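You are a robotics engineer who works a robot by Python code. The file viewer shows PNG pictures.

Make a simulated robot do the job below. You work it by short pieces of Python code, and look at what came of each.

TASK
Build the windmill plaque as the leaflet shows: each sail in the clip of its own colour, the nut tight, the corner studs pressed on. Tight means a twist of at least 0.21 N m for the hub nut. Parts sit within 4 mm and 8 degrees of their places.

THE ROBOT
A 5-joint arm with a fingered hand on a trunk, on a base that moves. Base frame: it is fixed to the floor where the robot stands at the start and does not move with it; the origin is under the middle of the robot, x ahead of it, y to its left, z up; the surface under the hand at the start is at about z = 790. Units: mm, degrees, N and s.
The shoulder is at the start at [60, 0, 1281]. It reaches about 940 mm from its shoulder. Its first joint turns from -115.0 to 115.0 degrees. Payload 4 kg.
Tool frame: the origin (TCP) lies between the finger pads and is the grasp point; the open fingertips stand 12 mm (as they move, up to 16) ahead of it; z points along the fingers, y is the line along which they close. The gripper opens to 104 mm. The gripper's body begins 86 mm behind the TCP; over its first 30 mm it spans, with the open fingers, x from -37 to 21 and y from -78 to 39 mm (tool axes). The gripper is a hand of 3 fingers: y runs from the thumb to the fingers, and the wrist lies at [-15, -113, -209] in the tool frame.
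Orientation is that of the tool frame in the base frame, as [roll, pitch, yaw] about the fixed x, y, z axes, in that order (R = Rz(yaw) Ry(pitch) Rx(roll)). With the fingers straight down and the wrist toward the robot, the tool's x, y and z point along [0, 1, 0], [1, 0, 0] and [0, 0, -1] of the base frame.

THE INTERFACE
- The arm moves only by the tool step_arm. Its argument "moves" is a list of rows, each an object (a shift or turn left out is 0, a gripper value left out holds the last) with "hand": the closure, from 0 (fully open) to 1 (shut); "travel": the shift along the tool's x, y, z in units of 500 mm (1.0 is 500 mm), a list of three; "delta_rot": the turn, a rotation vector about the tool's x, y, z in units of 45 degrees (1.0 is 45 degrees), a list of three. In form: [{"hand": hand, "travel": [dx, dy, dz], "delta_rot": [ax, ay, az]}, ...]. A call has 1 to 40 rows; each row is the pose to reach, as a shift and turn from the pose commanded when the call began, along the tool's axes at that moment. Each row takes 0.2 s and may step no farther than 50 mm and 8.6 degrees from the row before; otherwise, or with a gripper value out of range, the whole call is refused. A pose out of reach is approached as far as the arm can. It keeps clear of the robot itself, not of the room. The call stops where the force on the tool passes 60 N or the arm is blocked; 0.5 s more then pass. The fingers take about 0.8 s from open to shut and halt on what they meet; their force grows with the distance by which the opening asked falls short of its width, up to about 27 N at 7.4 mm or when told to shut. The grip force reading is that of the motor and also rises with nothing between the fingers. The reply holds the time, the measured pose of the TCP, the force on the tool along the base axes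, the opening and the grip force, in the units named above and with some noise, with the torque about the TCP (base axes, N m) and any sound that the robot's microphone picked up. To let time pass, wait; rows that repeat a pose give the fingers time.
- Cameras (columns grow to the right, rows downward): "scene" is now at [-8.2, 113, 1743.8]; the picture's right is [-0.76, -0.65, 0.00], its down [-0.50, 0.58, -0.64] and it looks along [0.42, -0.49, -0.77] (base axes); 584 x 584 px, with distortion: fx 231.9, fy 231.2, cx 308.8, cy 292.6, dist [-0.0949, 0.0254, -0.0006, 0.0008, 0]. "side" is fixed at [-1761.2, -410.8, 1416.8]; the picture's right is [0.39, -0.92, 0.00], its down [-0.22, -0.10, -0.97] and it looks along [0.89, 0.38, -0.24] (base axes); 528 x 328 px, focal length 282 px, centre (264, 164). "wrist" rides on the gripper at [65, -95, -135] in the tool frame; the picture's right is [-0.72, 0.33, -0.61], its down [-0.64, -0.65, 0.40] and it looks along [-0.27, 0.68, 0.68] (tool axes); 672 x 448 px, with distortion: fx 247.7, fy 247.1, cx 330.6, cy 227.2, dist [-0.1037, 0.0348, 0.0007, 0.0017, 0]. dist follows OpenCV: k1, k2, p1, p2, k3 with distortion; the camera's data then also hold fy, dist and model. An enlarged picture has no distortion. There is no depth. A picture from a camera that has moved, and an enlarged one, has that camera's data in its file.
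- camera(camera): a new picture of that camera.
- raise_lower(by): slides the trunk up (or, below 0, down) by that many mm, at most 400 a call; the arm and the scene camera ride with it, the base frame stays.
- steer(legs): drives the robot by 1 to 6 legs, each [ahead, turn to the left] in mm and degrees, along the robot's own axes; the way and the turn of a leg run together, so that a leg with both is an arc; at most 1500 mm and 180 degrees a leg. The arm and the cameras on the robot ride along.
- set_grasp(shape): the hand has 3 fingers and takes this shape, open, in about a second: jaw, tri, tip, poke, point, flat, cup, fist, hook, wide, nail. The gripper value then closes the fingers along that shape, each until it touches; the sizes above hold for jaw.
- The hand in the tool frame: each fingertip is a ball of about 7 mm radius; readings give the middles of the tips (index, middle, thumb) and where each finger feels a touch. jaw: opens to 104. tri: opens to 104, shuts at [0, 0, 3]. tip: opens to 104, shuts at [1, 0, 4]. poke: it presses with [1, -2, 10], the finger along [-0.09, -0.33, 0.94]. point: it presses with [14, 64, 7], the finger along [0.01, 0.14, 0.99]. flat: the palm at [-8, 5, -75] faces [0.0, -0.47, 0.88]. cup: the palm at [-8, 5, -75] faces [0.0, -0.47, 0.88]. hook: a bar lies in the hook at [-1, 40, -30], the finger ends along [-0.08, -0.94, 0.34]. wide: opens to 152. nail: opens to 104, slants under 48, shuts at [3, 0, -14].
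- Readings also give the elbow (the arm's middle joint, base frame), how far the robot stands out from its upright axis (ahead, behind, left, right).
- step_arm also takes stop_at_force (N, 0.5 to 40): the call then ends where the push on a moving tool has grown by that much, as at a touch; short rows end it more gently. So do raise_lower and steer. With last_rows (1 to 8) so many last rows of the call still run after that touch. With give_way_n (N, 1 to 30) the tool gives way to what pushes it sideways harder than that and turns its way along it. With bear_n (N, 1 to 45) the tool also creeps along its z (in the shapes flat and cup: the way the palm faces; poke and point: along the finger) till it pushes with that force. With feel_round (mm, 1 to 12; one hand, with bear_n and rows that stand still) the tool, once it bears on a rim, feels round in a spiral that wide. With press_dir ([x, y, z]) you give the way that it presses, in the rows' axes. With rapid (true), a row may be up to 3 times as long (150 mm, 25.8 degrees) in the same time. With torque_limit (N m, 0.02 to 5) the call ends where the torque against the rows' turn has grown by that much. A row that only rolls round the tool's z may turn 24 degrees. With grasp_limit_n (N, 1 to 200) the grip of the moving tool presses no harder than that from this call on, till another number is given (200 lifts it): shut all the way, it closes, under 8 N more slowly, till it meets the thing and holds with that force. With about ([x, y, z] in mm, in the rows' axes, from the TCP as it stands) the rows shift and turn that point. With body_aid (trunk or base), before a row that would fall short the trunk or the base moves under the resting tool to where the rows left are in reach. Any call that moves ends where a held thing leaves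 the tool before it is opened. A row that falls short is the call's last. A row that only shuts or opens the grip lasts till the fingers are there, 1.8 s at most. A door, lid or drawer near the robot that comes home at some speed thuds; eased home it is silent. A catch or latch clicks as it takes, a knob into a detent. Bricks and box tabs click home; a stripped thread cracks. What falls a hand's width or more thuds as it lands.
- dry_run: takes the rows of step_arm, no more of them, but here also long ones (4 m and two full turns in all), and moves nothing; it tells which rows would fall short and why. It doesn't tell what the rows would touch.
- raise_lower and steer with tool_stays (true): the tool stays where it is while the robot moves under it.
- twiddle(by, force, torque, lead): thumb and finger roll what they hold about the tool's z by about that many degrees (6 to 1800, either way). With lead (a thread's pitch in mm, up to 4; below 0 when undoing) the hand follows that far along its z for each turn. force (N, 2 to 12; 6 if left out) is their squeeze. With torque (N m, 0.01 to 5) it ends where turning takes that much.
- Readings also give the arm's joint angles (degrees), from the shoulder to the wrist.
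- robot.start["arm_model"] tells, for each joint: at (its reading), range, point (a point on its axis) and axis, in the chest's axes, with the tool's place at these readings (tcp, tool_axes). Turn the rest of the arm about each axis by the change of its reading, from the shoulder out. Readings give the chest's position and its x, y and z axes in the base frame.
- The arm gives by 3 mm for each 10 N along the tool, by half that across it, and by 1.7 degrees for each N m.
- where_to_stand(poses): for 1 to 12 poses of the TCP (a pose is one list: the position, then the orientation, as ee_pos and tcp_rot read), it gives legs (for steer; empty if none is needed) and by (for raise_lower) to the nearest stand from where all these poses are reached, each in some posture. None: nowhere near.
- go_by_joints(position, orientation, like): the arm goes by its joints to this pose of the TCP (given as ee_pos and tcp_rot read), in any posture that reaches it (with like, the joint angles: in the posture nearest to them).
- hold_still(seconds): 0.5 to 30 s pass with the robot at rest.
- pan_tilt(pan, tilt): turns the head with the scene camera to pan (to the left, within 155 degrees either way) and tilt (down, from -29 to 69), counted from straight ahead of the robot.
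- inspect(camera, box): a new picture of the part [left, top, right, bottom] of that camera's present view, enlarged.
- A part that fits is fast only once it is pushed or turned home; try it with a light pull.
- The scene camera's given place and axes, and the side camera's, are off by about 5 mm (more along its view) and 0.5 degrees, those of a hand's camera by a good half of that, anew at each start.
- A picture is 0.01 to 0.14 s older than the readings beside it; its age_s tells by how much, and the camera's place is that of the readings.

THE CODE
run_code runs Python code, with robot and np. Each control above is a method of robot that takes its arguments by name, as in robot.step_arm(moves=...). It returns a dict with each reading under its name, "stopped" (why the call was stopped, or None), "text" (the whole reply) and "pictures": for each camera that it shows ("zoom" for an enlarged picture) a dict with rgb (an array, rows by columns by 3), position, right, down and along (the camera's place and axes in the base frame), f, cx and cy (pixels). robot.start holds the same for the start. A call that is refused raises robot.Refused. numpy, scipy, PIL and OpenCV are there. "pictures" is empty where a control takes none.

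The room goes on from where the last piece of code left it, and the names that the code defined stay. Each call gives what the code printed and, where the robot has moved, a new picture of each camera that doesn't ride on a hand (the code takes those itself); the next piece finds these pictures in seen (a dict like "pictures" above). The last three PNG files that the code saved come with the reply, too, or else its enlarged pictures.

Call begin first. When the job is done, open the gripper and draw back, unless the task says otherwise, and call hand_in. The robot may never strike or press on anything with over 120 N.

Request:
begin()

```text
The code runs in /workdir/runs/start0.
time_s: 0.0
ee_pos: [453.1, 28.9, 955.5]
tcp_rot: [151.4, -2.2, 90.8]
contact_force: [0.9, 0.1, -0.2]
ft_torque: [0.02, 0.0, -0.02]
width: 103.6
gripper_force: 0.0
shape: jaw
fingertips: [[6.0, 58.3, 3.3], [-10.6, 58.9, 4.1], [0.2, -59.3, 2.0]]
joint angles: [-1.8, 59.4, 0.0, 145.8, 0.0, -90.8, 2.4]
elbow: [371.9, 7.3, 1420.5]
trunk travel left (down, up): [-794.0, 196.0]
robot x, y, heading: [-1.7, 4.3, 0.3]
stands out: [516.0, 286.0, 326.0, 326.0]
chest position: [-0.0, 0.5, 1280.5]
chest axes: [[1.0, 0.0, 0.0], [0.0, 1.0, -0.0001], [0.0, 0.0001, 1.0]]
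head pan, tilt: [-49.2, 50.0]
at 0 s; pictures: scene, side
```

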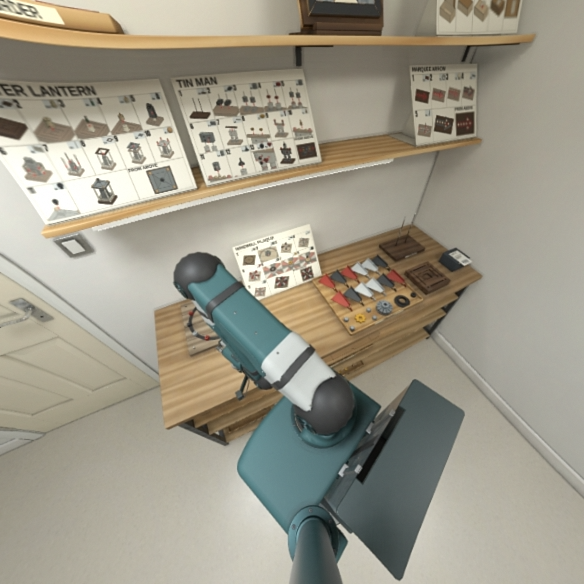

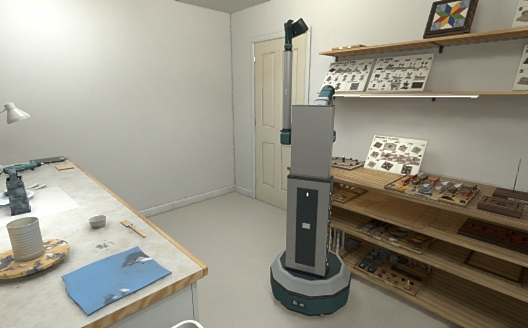

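```python
import time, cv2
from PIL import Image
print(robot.start.keys())
print(robot.start['arm_model'])
def save(p,name,scale=1):
    im=Image.fromarray(p['rgb'])
    if scale!=1: im=im.resize((int(im.width*scale),int(im.height*scale)),Image.LANCZOS)
    im.save(name)
r=robot.inspect(camera='scene',box=[225,210,335,310]); save(r['pictures']['zoom'],'a.png'); print(r['text']); print({k:v for k,v in r['pictures']['zoom'].items() if k!='rgb'}, r['pictures']['zoom']['rgb'].shape)
r=robot.inspect(camera='scene',box=[305,220,485,345]); save(r['pictures']['zoom'],'b.png')
r=robot.camera(camera='wrist'); save(r['pictures']['wrist'],'c.png'); print({k:v for k,v in r['pictures']['wrist'].items() if k!='rgb'})
```

```text
dict_keys(['stopped', 'text', 'time_s', 'ee_pos', 'tcp_rot', 'contact_force', 'ft_torque', 'width', 'gripper_force', 'shape', 'fingertips', 'joint angles', 'elbow', 'trunk travel left (down, up)', 'robot x, y, heading', 'stands out', 'chest position', 'chest axes', 'head pan, tilt', 'pictures', 'arm_model'])
{'at': [-1.76, 59.44, 0.0, 145.8, 0.0, -90.84, 2.4], 'range': [[-112.0, 112.0], [-18.0, 155.0], [0.0, 0.0], [2.0, 147.0], [0.0, 0.0], [-115.0, 115.0], [-172.0, 172.0]], 'point': [[60.0, -0.1, -99.9], [60.0, -0.1, 0.1], [147.6, 2.6, 51.8], [371.1, 9.4, 140.4], [356.5, 9.0, 21.8], [253.7, 5.9, -196.3], [317.4, 7.8, -225.2]], 'axis': [[0.0, 0.0001, -1.0], [-0.0307, 0.9995, 0.0001], [0.0, 0.0, 0.0], [-0.0307, 0.9995, 0.0001], [0.0, 0.0, 0.0], [-0.0307, 0.9995, 0.0001], [0.9102, 0.028, -0.4132]], 'slides': [False, False, False, False, False, False, False], 'tcp': [453.1, 28.6, -325.1], 'tool_axes': [[-0.0133, 0.9992, 0.0383], [0.8783, -0.0066, 0.478], [0.4778, 0.04, -0.8775]]}
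5.20 times; it has an f, cx and cy of its own
{'position': array([  -8.2,  113. , 1743.8]), 'right': array([-7.568e-01, -6.536e-01,  1.000e-04]), 'down': array([-0.501 ,  0.58  , -0.6424]), 'along': array([ 0.4198, -0.4862, -0.7664]), 'f': 1204.8, 'cx': 446.2, 'cy': 466.4, 'age_s': 0.032} (584, 584, 3)
{'position': array([ 303.2,   87.1, 1029.9]), 'right': array([ 0.0027, -0.7448,  0.6672]), 'down': array([-0.3707, -0.6205, -0.6911]), 'along': array([ 0.9288, -0.2455, -0.2777]), 'f': 247.7, 'cx': 330.6, 'cy': 227.2, 'fy': 247.1, 'dist': array([-0.1037,  0.0348,  0.0007,  0.0017,  0.    ]), 'model': 'radial', 'age_s': 0.033}
at 0 s; pictures: a.png, b.png, c.png
```

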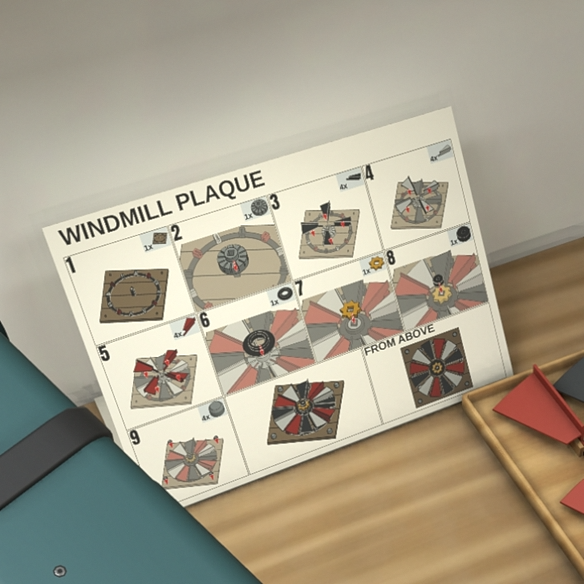

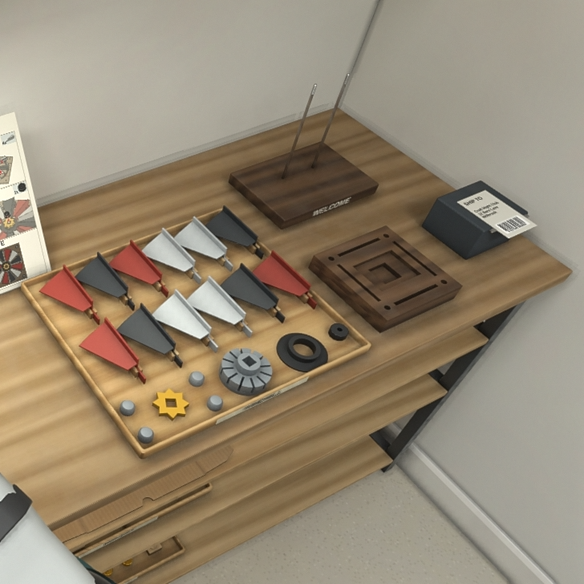

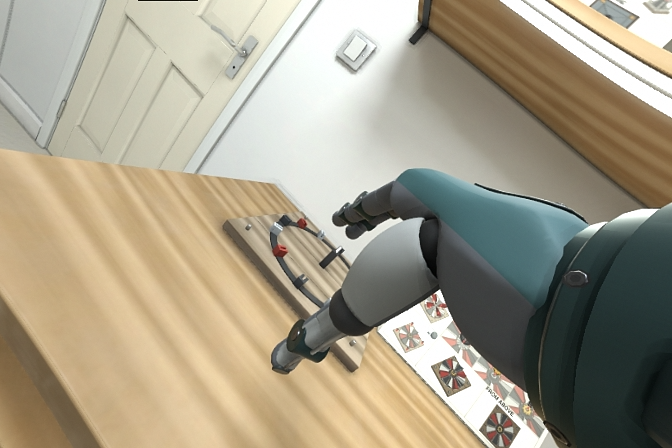

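```python
r=robot.inspect(camera='wrist',box=[210,190,380,380]); save(r['pictures']['zoom'],'a.png',1.5); print(r['text'])
r=robot.inspect(camera='wrist',box=[370,280,570,448]); save(r['pictures']['zoom'],'b.png',1.5)
r=robot.inspect(camera='side',box=[300,30,528,230]); save(r['pictures']['zoom'],'c.png',2)
```

```text
2.23 times; it has an f, cx and cy of its own
at 0 s; pictures: a.png, b.png, c.png
```

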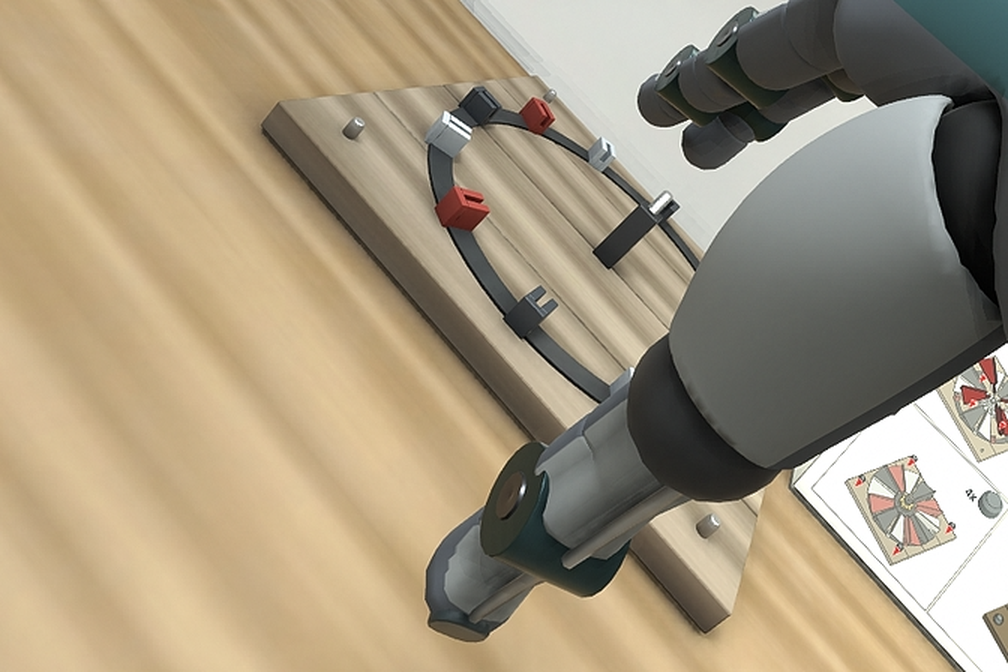

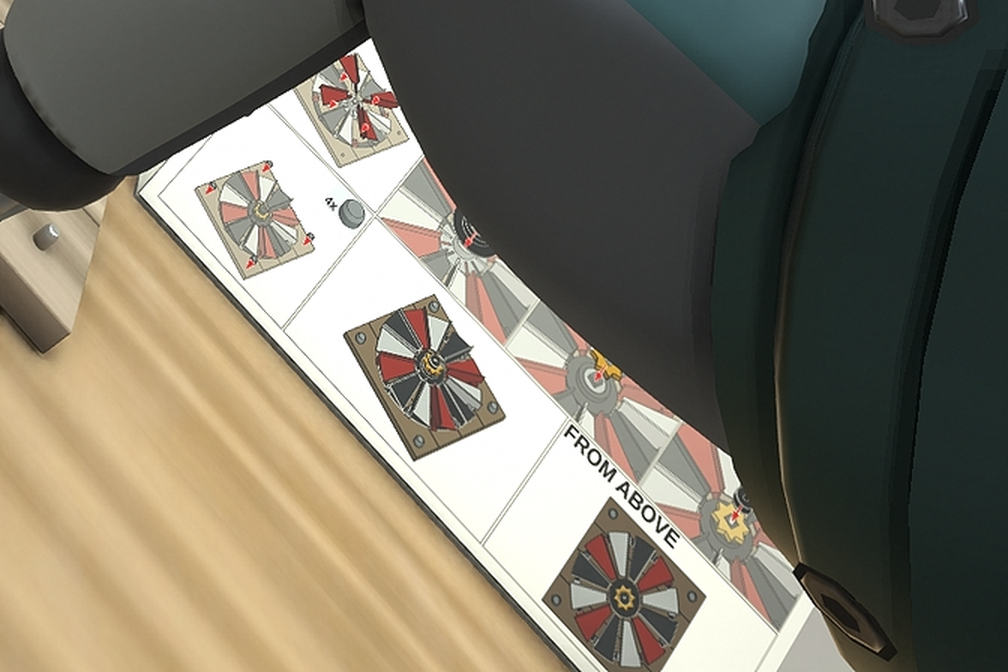

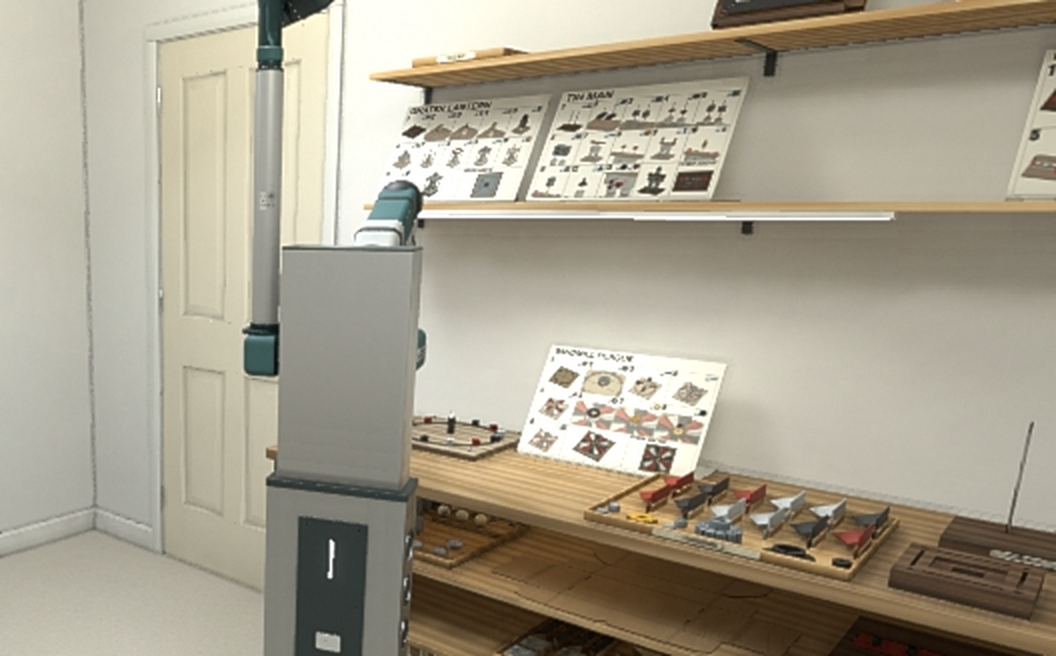

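```python
from scipy.spatial.transform import Rotation as Rot
from scipy.optimize import least_squares
np.set_printoptions(precision=2,suppress=True,linewidth=150)
def ray(p,u,v):
    f=p['f']; fy=p.get('fy',f)
    if p.get('dist') is not None:
        K=np.array([[f,0,p['cx']],[0,fy,p['cy']],[0,0,1.]])
        x,y=cv2.undistortPointsIter(np.array([[[u,v]]],float),K,np.array(p['dist'],float),None,None,(3,100,1e-9))[0,0]
    else:
        x,y=(u-p['cx'])/f,(v-p['cy'])/fy
    d=x*np.array(p['right'])+y*np.array(p['down'])+np.array(p['along'])
    return np.array(p['position'],float),d/np.linalg.norm(d)
def onz(p,u,v,z):
    o,d=ray(p,u,v); return o+d*(z-o[2])/d[2]
def proj(p,X):
    X=np.atleast_2d(np.array(X,float))-np.array(p['position'])
    zc=X@np.array(p['along']); x=X@np.array(p['right'])/zc; y=X@np.array(p['down'])/zc
    if p.get('dist') is not None:
        k1,k2,p1,p2,k3=p['dist']; r2=x*x+y*y; g=1+k1*r2+k2*r2**2+k3*r2**3
        x,y=x*g+2*p1*x*y+p2*(r2+2*x*x), y*g+p1*(r2+2*y*y)+2*p2*x*y
    return np.stack([p['f']*x+p['cx'],p.get('fy',p['f'])*y+p['cy']],1)
def tri(obs):
    A=np.zeros((3,3));b=np.zeros(3);L=[]
    for p,u,v in obs:
        o,d=ray(p,u,v);M=np.eye(3)-np.outer(d,d);A+=M;b+=M@o;L.append((o,M))
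    X=np.linalg.solve(A,b)
    return X,[round(float(np.linalg.norm(M@(X-o))),2) for o,M in L]
S0=robot.start['pictures']['scene']; D0=robot.start['pictures']['side']
for n,(u,v) in dict(tableFL=(165,428),tableBL=(155,310),tableFR=(483,276),tableBR=(414,225),trayFL=(351,335),trayFR=(423,296),trayBL=(313,280),trayBR=(378,254),leafBR=(321,277)).items():
    print(n,onz(S0,u,v,790))
print('shelf left front',tri([(S0,43,234),(D0,321,95)]))
print('shelf2 left front',tri([(S0,0,45),(D0,321,54)]))
print('leaf top right',tri([(S0,310,225),(D0,428,141)]))
print('leaf top left',tri([(S0,233,247),(D0,374,136)]))
print('tray FL',tri([(S0,351,335),(D0,384,187)]))
```

```text
tableFL [487.98 365.83 790.  ]
tableBL [1047.23  126.9   790.  ]
tableFR [ -193.48 -1275.26   790.  ]
tableBR [  354.05 -1490.08   790.  ]
trayFL [ 195.27 -424.59  790.  ]
trayFR [  30.41 -877.83  790.  ]
trayBL [ 557.   -577.72  790.  ]
trayBR [  392.09 -1019.     790.  ]
leafBR [ 537.66 -625.41  790.  ]
shelf left front (array([ 925.62,  194.18, 1389.68]), [28.64, 28.64])
shelf2 left front (array([ 454.65,   70.96, 1714.19]), [20.56, 20.56])
leaf top right (array([ 684.22, -708.8 , 1048.07]), [16.91, 16.91])
leaf top left (array([ 841.92, -320.02, 1047.9 ]), [10.93, 10.93])
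tray FL (array([ 195.76, -431.38,  801.77]), [11.82, 11.82])
at 0 s; pictures: none, as the robot has not moved
```

```python
AM=robot.start['arm_model']
JI=[0,1,3,5,6]
Q0=np.array(AM['at'])[JI]; JP=np.array(AM['point'])[JI]; JA=np.array(AM['axis'])[JI]; JA=JA/np.linalg.norm(JA,axis=1)[:,None]
JR=np.array(AM['range'])[JI]
R00=Rot.from_matrix(np.array(AM['tool_axes']).T).as_matrix(); P00=np.array(AM['tcp'])
ST={'r':robot.start}
def upd(r):
    if 'ee_pos' in r: ST['r']=r
    return r
def rpy2R(a): return Rot.from_euler('xyz',a,degrees=True).as_matrix()
def R2rpy(R): return Rot.from_matrix(R).as_euler('xyz',degrees=True)
def pose(r=None):
    r=r or ST['r']; return np.array(r['ee_pos'],float),rpy2R(r['tcp_rot'])
def chest(r=None):
    r=r or ST['r']; return np.array(r['chest position'],float),Rot.from_matrix(np.array(r['chest axes']).T).as_matrix()
def qnow(): return np.array(ST['r']['joint angles'])[JI]
def fk(q,ch=None,pts=False):
    cp,cR=ch or chest()
    R=np.eye(3);t=np.zeros(3);PP=[]
    for i in range(5):
        PP.append(cp+cR@(R@JP[i]+t))
        Ri=Rot.from_rotvec(JA[i]*np.radians(q[i]-Q0[i])).as_matrix(); ti=JP[i]-Ri@JP[i]
        t=R@ti+t;R=R@Ri
    out=(cp+cR@(R@P00+t),cR@R@R00)
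    return out+(np.array(PP),) if pts else out
AX_T=R00.T@JA[4]; WR_T=R00.T@(JP[3]-P00)
print(AX_T,WR_T,fk(qnow()),pose())
def shoulder(ch=None):
    cp,cR=ch or chest(); return cp+cR@JP[1]
def Rz(a): return Rot.from_euler('z',a,degrees=True).as_matrix()
def Rx(a): return Rot.from_euler('x',a,degrees=True).as_matrix()
def Ry(a): return Rot.from_euler('y',a,degrees=True).as_matrix()
RDOWN=np.array([[0,1,0],[1,0,0],[0,0,-1.]]).T
def ik(p,R,ch=None,q0=None,w=300):
    q0=qnow() if q0 is None else q0
    def f(q):
        a,B=fk(q,ch); return np.r_[a-p,w*Rot.from_matrix(B@R.T).as_rotvec()*0.1]
    s=least_squares(f,np.clip(q0,JR[:,0]+.01,JR[:,1]-.01),bounds=(JR[:,0],JR[:,1]))
    a,B=fk(s.x,ch)
    return s.x,np.linalg.norm(a-p),np.degrees(np.linalg.norm(Rot.from_matrix(B@R.T).as_rotvec()))
def feas(p,Rt,flip=False,ch=None):
    "yaw Rt about the vertical so that the 5-joint arm can take it at p"
    s=shoulder(ch);R=Rt.copy()
    for _ in range(30):
        w=p+R@WR_T-s; a=R@AX_T
        d=np.degrees(np.arctan2(w[1],w[0])-np.arctan2(a[1],a[0]))+(180 if flip else 0)
        d=(d+180)%360-180
        R=Rz(d*0.7)@R
    return R
def rows_from(poses,base=None,hand=None):
    p0,R0=base or pose(); rows=[]
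    for p,R in poses:
        d={'travel':(R0.T@(p-p0)/500).tolist(),'delta_rot':(Rot.from_matrix(R0.T@R).as_rotvec(degrees=True)/45).tolist()}
        if hand is not None: d['hand']=hand
        rows.append(d)
    return rows
def show(r=None):
    r=r or ST['r']
    print('t',r['time_s'],'pos',r['ee_pos'],'rot',r['tcp_rot'],'F',r['contact_force'],'T',r['ft_torque'],'w',r['width'],'gf',r['gripper_force'],'q',r['joint angles'],'stop',r['stopped'])
q=qnow().copy(); q[0]+=40
p,R,PP=fk(q,pts=True); print(p,R2rpy(R),PP)
print(robot.dry_run(moves=rows_from([(p,R)]))['text'])
r=upd(robot.pan_tilt(pan=-15,tilt=45)); print(r['text'])
```

```text
[0.  0.6 0.8] [ -15.09 -113.43 -209.22] (array([453.22,  29.35, 955.53]), array([[-0.01,  0.88,  0.48],
       [ 1.  , -0.01,  0.04],
       [ 0.04,  0.48, -0.88]])) (array([453.1,  28.9, 955.5]), array([[-0.01,  0.88,  0.48],
       [ 1.  , -0.01,  0.04],
       [ 0.04,  0.48, -0.88]]))
[ 379.83 -230.18  955.53] [151.42  -2.19  50.8 ] [[  60.      0.39 1180.6 ]
 [  60.01    0.4  1280.6 ]
 [ 304.5  -192.05 1421.12]
 [ 212.42 -119.51 1084.33]
 [ 262.47 -158.96 1055.43]]
would fall short: row 1 (row 1: joint 3 at its end (1 is at the shoulder); short by 235.0 mm and 35.0 degrees; another posture of the arm reaches the last pose; with body_aid the robot looks for a place from which the rows are in reach)
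fingertips at the last pose, as now bent (base frame): [[424.0, -260.0, 981.0], [414.0, -274.0, 980.0], [341.0, -197.0, 926.0]]
time_s: 1.4
ee_pos: [453.1, 28.9, 955.5]
tcp_rot: [151.5, -2.2, 90.8]
contact_force: [1.0, 0.0, -1.1]
ft_torque: [-0.01, 0.02, 0.0]
width: 103.6
gripper_force: 0.1
shape: jaw
fingertips: [[6.0, 58.3, 3.3], [-10.6, 58.9, 4.1], [0.2, -59.3, 2.0]]
joint angles: [-1.8, 59.4, 0.0, 145.8, 0.0, -90.8, 2.4]
elbow: [371.9, 7.3, 1420.5]
trunk travel left (down, up): [-794.0, 196.0]
robot x, y, heading: [-1.7, 4.3, 0.3]
stands out: [516.0, 286.0, 326.0, 326.0]
chest position: [-0.0, 0.5, 1280.5]
chest axes: [[1.0, 0.0, 0.0], [0.0, 1.0, -0.0001], [0.0, 0.0001, 1.0]]
head pan, tilt: [-15.1, 45.0]
at 1 s; pictures: scene, side
```

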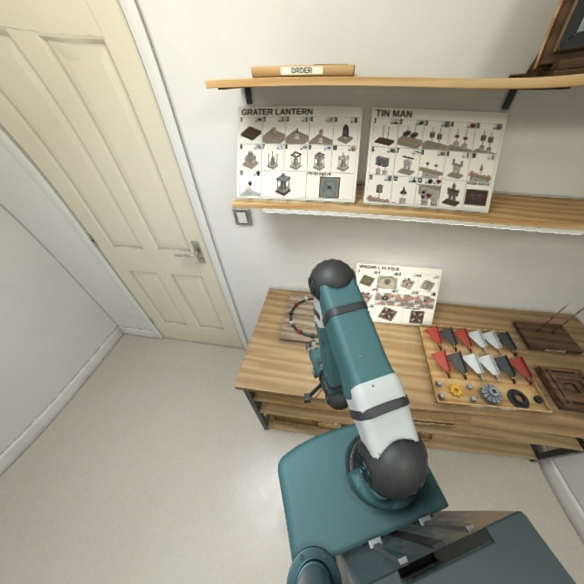

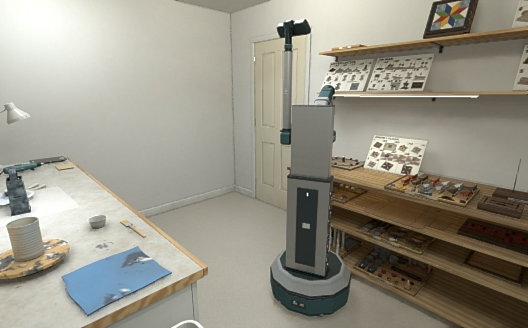

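```python
def ang(Ra,Rb): return np.degrees(np.linalg.norm(Rot.from_matrix(Ra.T@Rb).as_rotvec()))
def run_poses(poses,hand=None,**kw):
    r=None
    for i in range(0,len(poses),38):
        r=upd(robot.step_arm(moves=rows_from(poses[i:i+38],hand=hand),**kw))
        if r['stopped']: print('STOPPED',r['stopped']); break
    return r
def jposes(q1,smm=35,sdeg=6.5,q0=None):
    q0=qnow() if q0 is None else q0; q1=np.array(q1,float)
    n=1
    while True:
        P=[fk(q0+(q1-q0)*k/n) for k in range(n+1)]
        if all(np.linalg.norm(P[k+1][0]-P[k][0])<smm and ang(P[k][1],P[k+1][1])<sdeg for k in range(n)): return P[1:]
        n+=1
def movej(q1,smm=35,sdeg=6.5,hand=None,**kw):
    P=jposes(q1,smm,sdeg)
    return run_poses(P,hand=hand,**kw)
q=qnow().copy(); q[0]=55; q[2]=144
r=movej(q); show()
print(fk(qnow())[0])
r=robot.inspect(camera='scene',box=[262,270,362,370]); PZ=r['pictures']['zoom']; save(PZ,'a.png',1.7)
r=robot.camera(camera='wrist'); save(r['pictures']['wrist'],'c.png')
```

```text
t 4.7 pos [305.6, -325.5, 957.6] rot [149.6, -2.0, 33.8] F [0.0, 1.5, 0.0] T [-0.02, -0.01, -0.02] w 103.6 gf 0.0 q [55.2, 59.8, 0.0, 143.9, 0.0, -91.1, 2.3] stop None
[ 306.25 -325.09  956.66]
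at 5 s; pictures: scene, side, a.png, c.png
```

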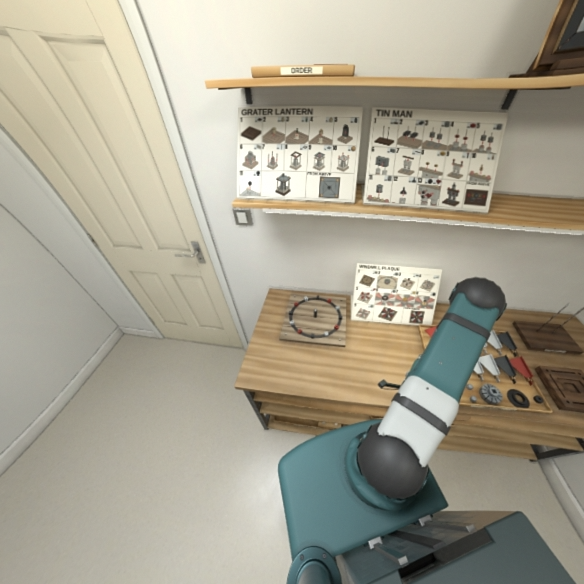

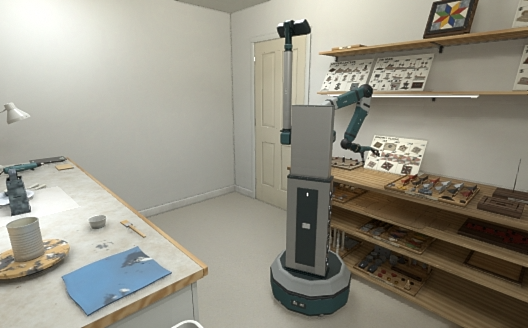

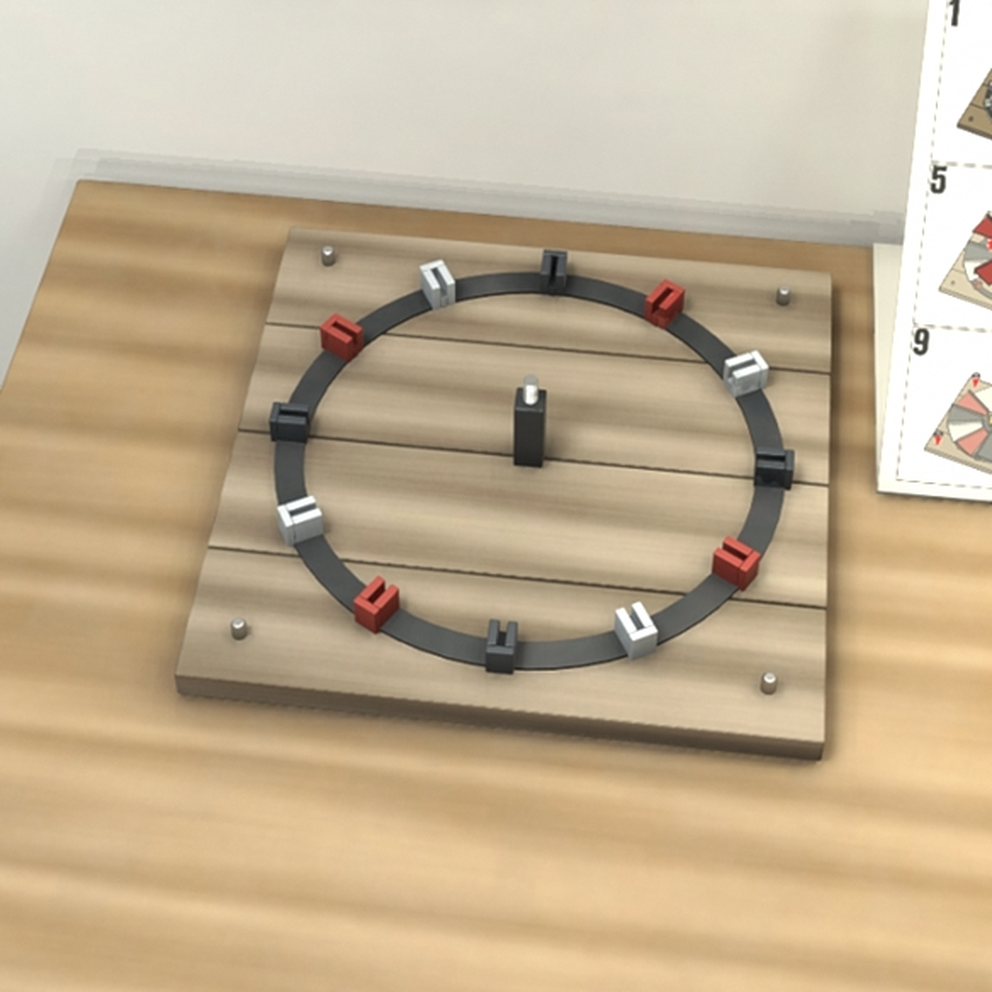

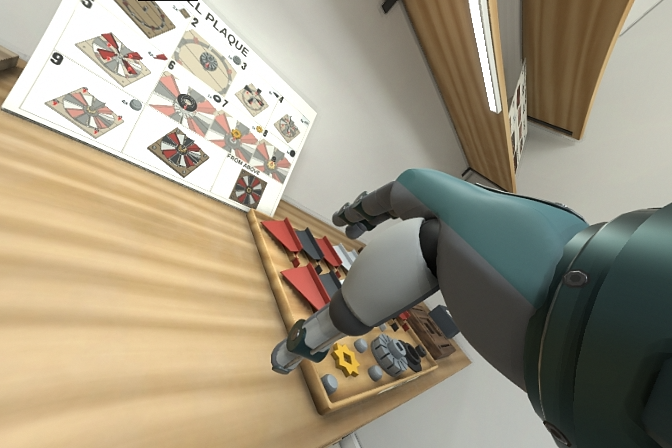

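```python
def zoomobs(name,box): return robot.inspect(camera=name,box=[int(b) for b in box])['pictures']['zoom']
S1=seen['scene']; W1=r['pictures']['wrist']
for n,a,b in [('leafBL',(351,320),(2,107)),('leafBR',(433,325),(278,222)),('leafTR',(442,269),(317,108))]:
    print(n,tri([(S1,*a),(W1,*b)]))
print('leafTL',tri([(S1,357,263),(D0,374,136)]))
print('shelfL',tri([(S1,232,207),(D0,321,95)]))
for n,(u,v) in dict(FL=(177,675),FR=(822,742),BR=(830,273),BL=(290,228),post=(529,460)).items():
    print(n,onz(PZ,u/1.7,v/1.7,804))
for n,(u,v) in dict(FL=(235,387),F2=(400,401),F3=(560,417),BL=(269,288)).items():
    print(n,onz(S1,u,v,790))
```

```text
leafBL (array([ 677.14, -252.74,  813.42]), [3.19, 3.19])
leafBR (array([ 533.7 , -647.44,  811.4 ]), [1.4, 1.4])
leafTR (array([ 676.58, -685.79, 1063.41]), [5.41, 5.41])
leafTL (array([ 841.24, -322.8 , 1049.8 ]), [7.66, 7.66])
shelfL (array([ 896.7 ,  187.35, 1387.87]), [28.62, 28.62])
FL [666.29 124.31 804.  ]
FR [ 548.24 -168.58  804.  ]
BR [ 838.95 -287.5   804.  ]
BL [955.92   6.32 804.  ]
post [751.36 -80.93 804.  ]
FL [480.94 351.29 790.  ]
F2 [ 244.79 -294.4   790.  ]
F3 [  -3.92 -890.57  790.  ]
BL [1046.95  122.06  790.  ]
at 5 s; pictures: none, as the robot has not moved
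```

```python
def qfor(p,Rt,flip=False,q0=None):
    R=feas(np.array(p,float),Rt,flip); q,ep,er=ik(np.array(p,float),R,q0=q0)
    if ep>1 or er>0.5: print('IK residual',ep,er,q)
    return q
p,R=pose()
q=qfor([470,-450,990],R); print(q)
r=movej(q); show()
W2=robot.camera(camera='wrist')['pictures']['wrist']; save(W2,'c.png')
```

```text
[ 49.23  53.59 114.55 -55.57   2.15]
t 7.1 pos [470.6, -447.2, 990.2] rot [149.7, -2.2, 40.0] F [-0.7, 0.6, -0.6] T [-0.02, 0.0, 0.01] w 103.7 gf 0.1 q [49.0, 53.5, 0.0, 114.8, 0.0, -55.5, 2.5] stop None
at 7 s; pictures: scene, side, c.png
```

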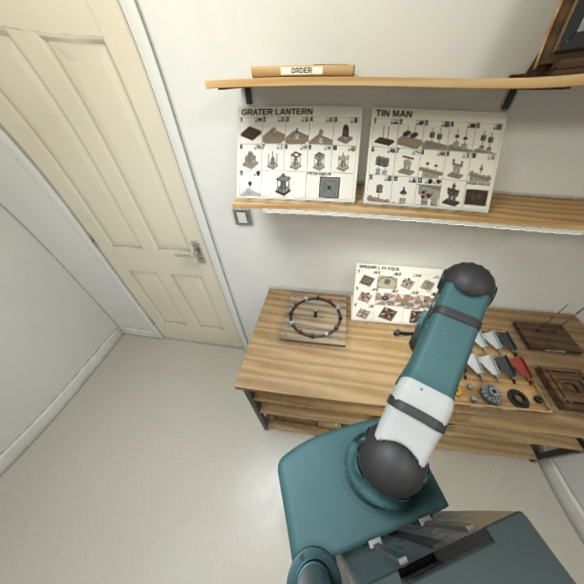

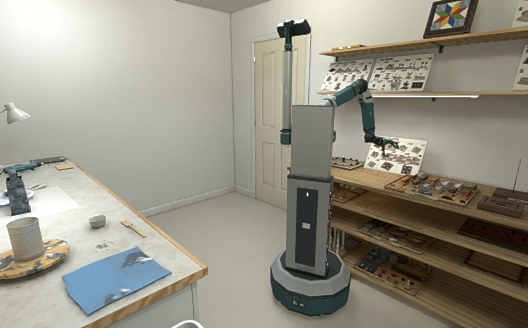

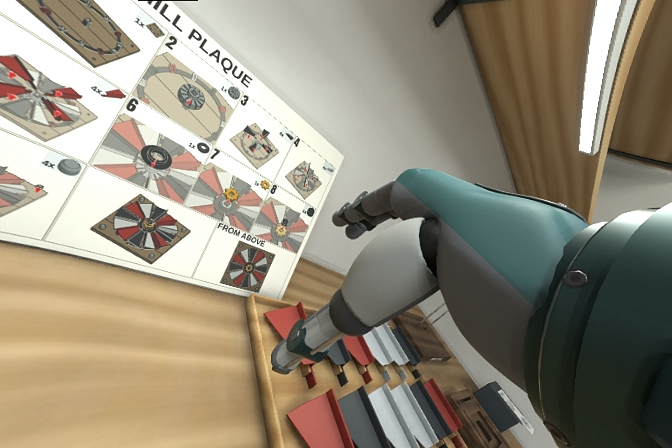

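```python
def zs(cam,box,name,rot=0,scale=1.3):
    z=zoomobs(cam,box); im=Image.fromarray(z['rgb'])
    im=im.resize((int(im.width*scale),int(im.height*scale)),Image.LANCZOS)
    if rot: im=im.rotate(rot,expand=True,resample=Image.BICUBIC)
    im.save(name); return z
zs('wrist',[90,35,260,205],'a.png',0,1.6)
zs('wrist',[220,115,335,205],'b.png',0,1.6)
zs('wrist',[185,170,315,295],'c.png',0,1.6);
```

```text
at 7 s; pictures: a.png, b.png, c.png
```

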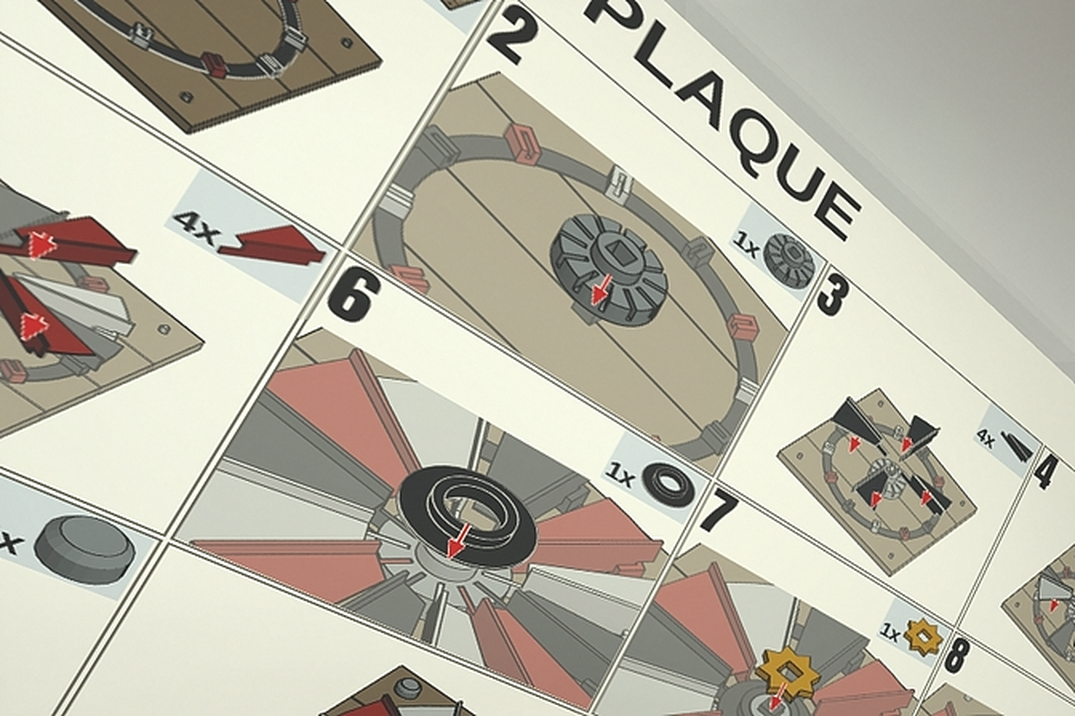

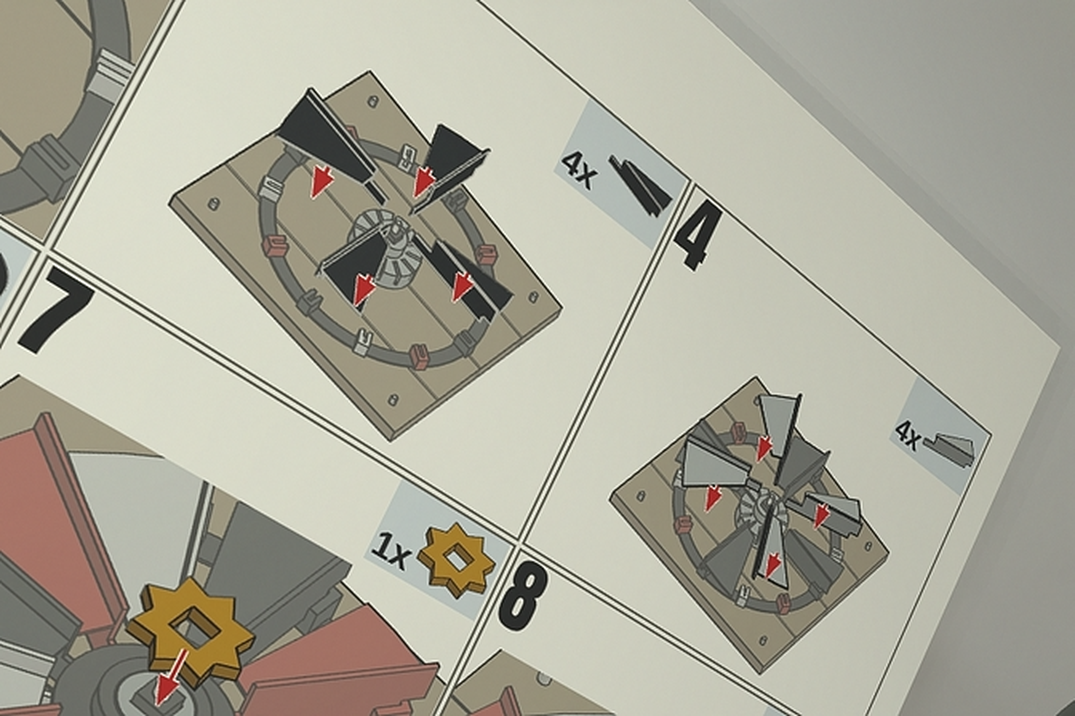

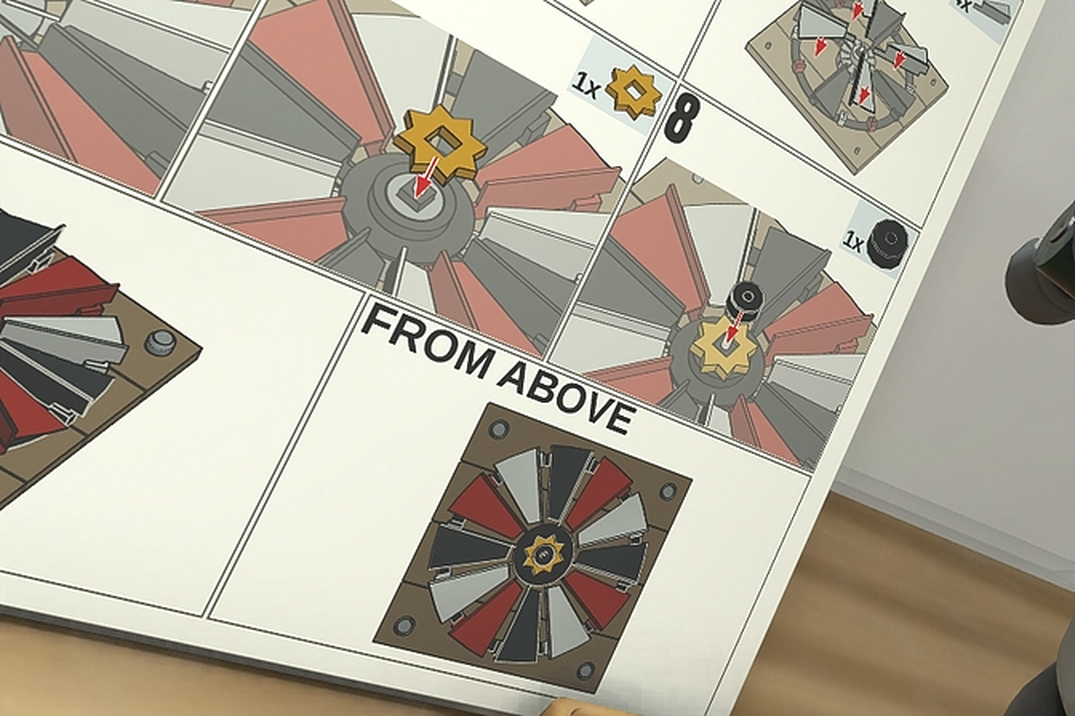

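```python
Za=zs('wrist',[255,295,400,400],'a.png',0,1.6)
Zb=zs('wrist',[275,360,420,448],'b.png',0,1.6)
zs('wrist',[0,45,200,275],'c.png',0,1.6);
```

```text
at 7 s; pictures: a.png, b.png, c.png
```

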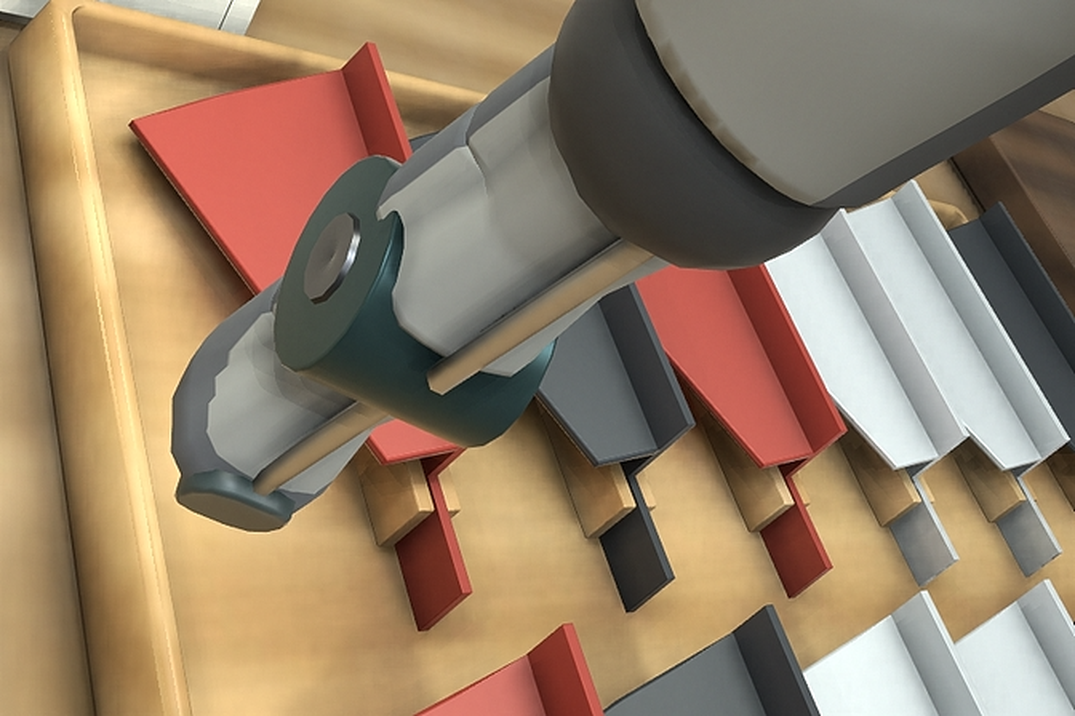

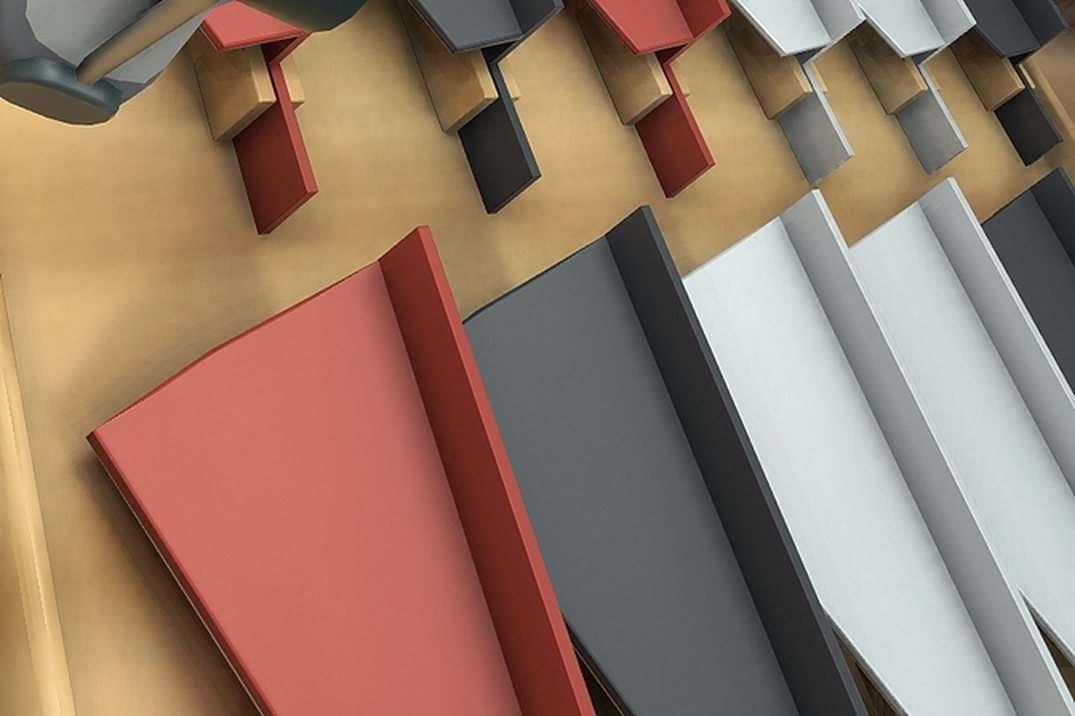

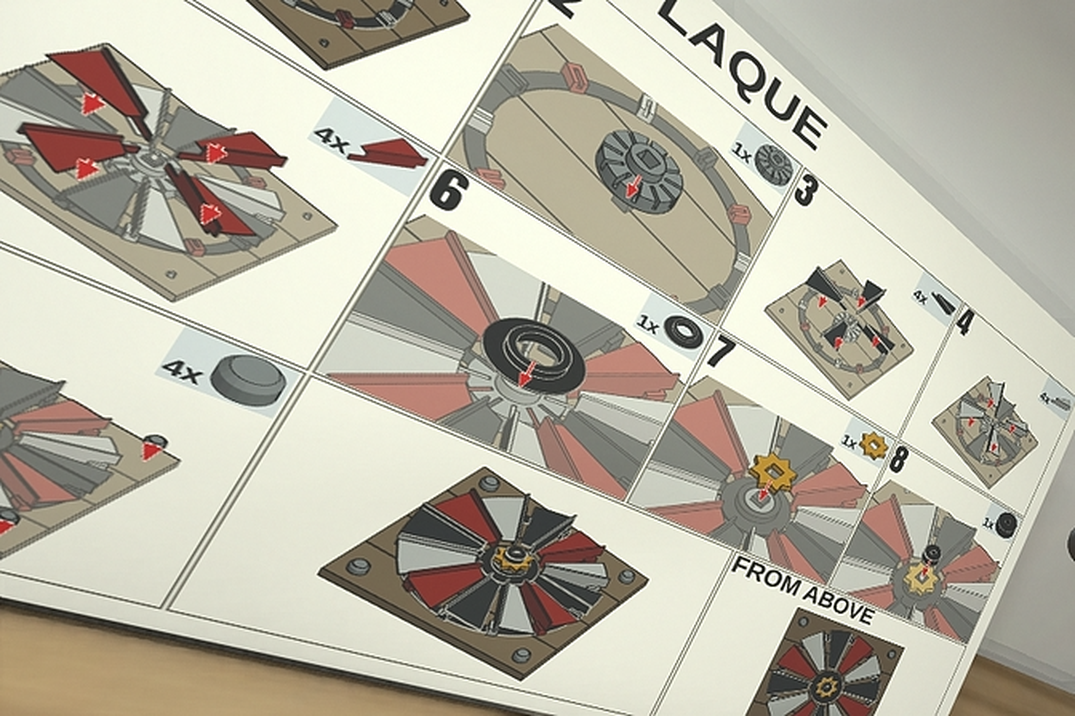

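```python
TH=-22.0
ED=np.array([np.cos(np.radians(TH)),np.sin(np.radians(TH)),0]); EL=np.array([-ED[1],ED[0],0]); EZ=np.array([0,0,1.])
def T(d,l,z=0): return d*ED+l*EL+z*EZ
def dl(p): p=np.array(p,float); return np.stack([p@ED,p@EL,p[...,2]],-1)
def hold(t=0.5): return upd(robot.hold_still(seconds=t))
A=[]
for i in range(6):
    r=robot.camera(camera='wrist'); w=r['pictures']['wrist']
    print(list(r.keys())[:6], w['position'], w['along'])
for i in range(4):
    r=hold(); p,R=pose(); print(p,r['tcp_rot'],r['joint angles'],r['chest position'],r['robot x, y, heading'],r['contact_force'])
print(R.T@(w['position']-p),R.T@w['right'],R.T@w['down'],R.T@w['along'])
print(repr(w['position']),w['along'].tolist(),w['f'])
```

```text
['stopped', 'text', 'taken', 'pictures'] [ 420.8 -293.7 1060.7] [ 0.4  -0.88 -0.25]
['stopped', 'text', 'taken', 'pictures'] [ 420.8 -293.7 1060.7] [ 0.4  -0.88 -0.25]
['stopped', 'text', 'taken', 'pictures'] [ 420.8 -293.7 1060.7] [ 0.4  -0.88 -0.25]
['stopped', 'text', 'taken', 'pictures'] [ 420.8 -293.7 1060.7] [ 0.4  -0.88 -0.25]
['stopped', 'text', 'taken', 'pictures'] [ 420.8 -293.7 1060.7] [ 0.4  -0.88 -0.25]
['stopped', 'text', 'taken', 'pictures'] [ 420.8 -293.7 1060.7] [ 0.4  -0.88 -0.25]
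[ 470.7 -447.2  990.3] [149.7, -2.2, 40.0] [49.0, 53.5, 0.0, 114.8, 0.0, -55.5, 2.5] [0.1, 0.3, 1280.5] [-1.7, 4.3, 0.3] [0.2, 0.4, -0.1]
[ 470.6 -447.2  990.3] [149.7, -2.2, 40.0] [49.0, 53.5, 0.0, 114.8, 0.0, -55.5, 2.5] [-0.0, 0.3, 1280.5] [-1.7, 4.3, 0.3] [0.6, 0.1, -0.3]
[ 470.6 -447.2  990.3] [149.7, -2.2, 40.0] [49.0, 53.5, 0.0, 114.8, 0.0, -55.5, 2.5] [-0.0, 0.3, 1280.5] [-1.7, 4.3, 0.3] [0.6, -0.2, 0.0]
[ 470.6 -447.2  990.2] [149.7, -2.2, 40.0] [49.0, 53.5, 0.0, 114.8, 0.0, -55.5, 2.5] [-0.0, 0.3, 1280.5] [-1.7, 4.3, 0.3] [0.0, -0.4, 1.0]
[  63.18  -94.79 -134.3 ] [-0.72  0.33 -0.61] [-0.64 -0.65  0.4 ] [-0.27  0.68  0.68]
array([ 420.8, -293.7, 1060.7]) [0.4016, -0.8802, -0.2529] 247.7
at 9 s; pictures: scene, side
```

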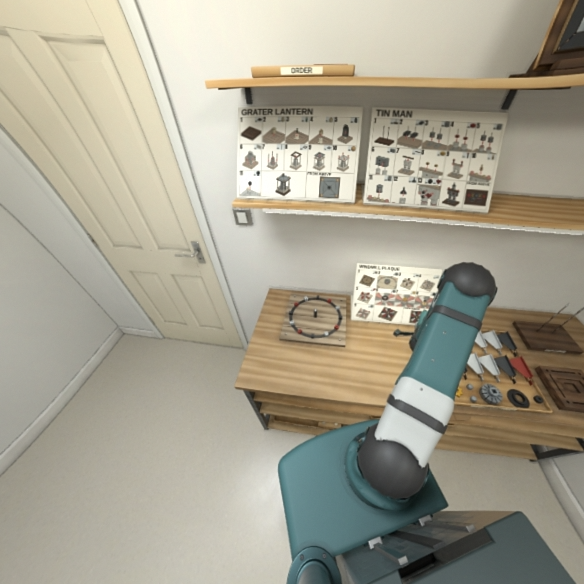

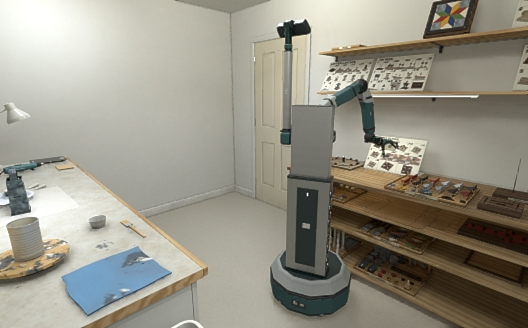

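```python
ZT=795.
CAM_T=np.array([63.2,-94.8,-134.3]); CAM_R=np.stack([R.T@w['right'],R.T@w['down'],R.T@w['along']],1); CAM_R=Rot.from_matrix(CAM_R).as_matrix()
WK=dict(f=247.7,fy=247.1,cx=330.6,cy=227.2,dist=np.array([-0.1037,0.0348,0.0007,0.0017,0]))
def wcam(p,R,K=WK):
    C=R@CAM_R; return dict(position=p+R@CAM_T,right=C[:,0],down=C[:,1],along=C[:,2],**K)
def boxd(P,lo,hi):
    return np.linalg.norm(np.maximum(0,np.maximum(np.array(lo)-P,P-np.array(hi))),axis=-1)
def clear_world(P,table=True):
    P=dl(P); out=[930-P[:,0], boxd(P,[700,-1300,1335],[940,530,1700])]
    if table: out.append(boxd(P,[315,-1270,0],[940,515,ZT]))
    n=np.array([-(1060-800),0,905-715.]);n/=np.linalg.norm(n);t=np.array([n[2],0,-n[0]])
    Q=P-np.array([715,0,800.]); Q=np.stack([Q@t,Q[:,1],Q@n],1)
    out.append(boxd(Q,[0,-415,-200],[325,30,0]))
    return np.min(out,0)
HANDPTS=np.array([[0,0,-110,45],[-8,-45,-110,45],[-10,-60,-160,45],[65,-95,-135,25],[0,45,-50,25],[0,-50,-50,22],[0,59,3,10],[0,-60,2,10]],float)
def armpts(q,ch=None):
    p,R,PP=fk(q,ch,True)
    P=[PP[2],(PP[2]+PP[3])/2,PP[3],(PP[1]+PP[2])/2]; rad=[55,45,50,50]
    H=p+HANDPTS[:,:3]@R.T
    return np.vstack([P,H]),np.r_[rad,HANDPTS[:,3]]
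def clearance(q,ch=None):
    P,rad=armpts(q,ch); return (clear_world(P)-rad).min()
def pathclear(q0,q1,ch=None): return min(clearance(q0+(q1-q0)*s,ch) for s in np.linspace(0,1,15))
LC=T(810,-190,930)
rng=np.random.default_rng(1); cands=[]
for k in range(6000):
    q=np.array([rng.uniform(5,70),rng.uniform(30,80),rng.uniform(85,142),rng.uniform(-100,0),rng.uniform(-100,100)])
    p,R=fk(q); c=wcam(p,R); v=LC-c['position']; dist=np.linalg.norm(v)
    if v@c['along']<0.6*dist or dist>480 or dist<250: continue
    u=proj(c,LC)[0]
    ok=(110<u[0]<260 and 90<u[1]<330) or (110<u[0]<560 and 70<u[1]<120)
    if ok and p[2]>930 and clearance(q)>90: cands.append((q,R,u,dist))
print(len(cands))
sel=[cands[0]]
while len(sel)<12:
    sel.append(max(cands,key=lambda c:min(ang(c[1],s[1])+0.1*abs(c[3]-s[3]) for s in sel)))
sel.sort(key=lambda c:c[0][4])
qq=qnow()
for s in sel: print(s[0],s[2],round(s[3]),round(pathclear(qq,s[0]))); qq=s[0]
```

```text
338
[ 27.46  53.05 124.25 -75.73 -97.61] [198.33 250.27] 391 152
[ 56.03  44.75 128.82 -47.44 -70.19] [391.42 106.89] 478 166
[ 41.98  74.64  94.11 -96.44 -65.61] [181.64 122.37] 251 114
[ 32.98  50.94 119.65 -77.38 -34.16] [206.07 312.1 ] 370 114
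[ 51.28  44.08 109.88 -12.35 -31.33] [328.96  86.65] 384 151
[ 60.21  44.1  139.7  -80.04 -19.62] [148.36  84.56] 479 173
[ 40.66  70.55 101.23 -88.54  12.08] [243.81 314.94] 304 126
[ 34.45  33.04 126.21  -0.96  22.21] [390.47  79.64] 461 119
[ 57.6   67.19 133.99 -91.18  46.52] [129.02 196.42] 478 111
[50.87 55.81 93.72 -9.57 53.26] [142.57 230.96] 282 99
[ 16.34  73.97 110.1  -97.11  97.81] [455.89 100.05] 459 65
[ 40.56  57.28 117.13 -50.7   98.6 ] [237.46 215.56] 352 117
at 9 s; pictures: none, as the robot has not moved
```

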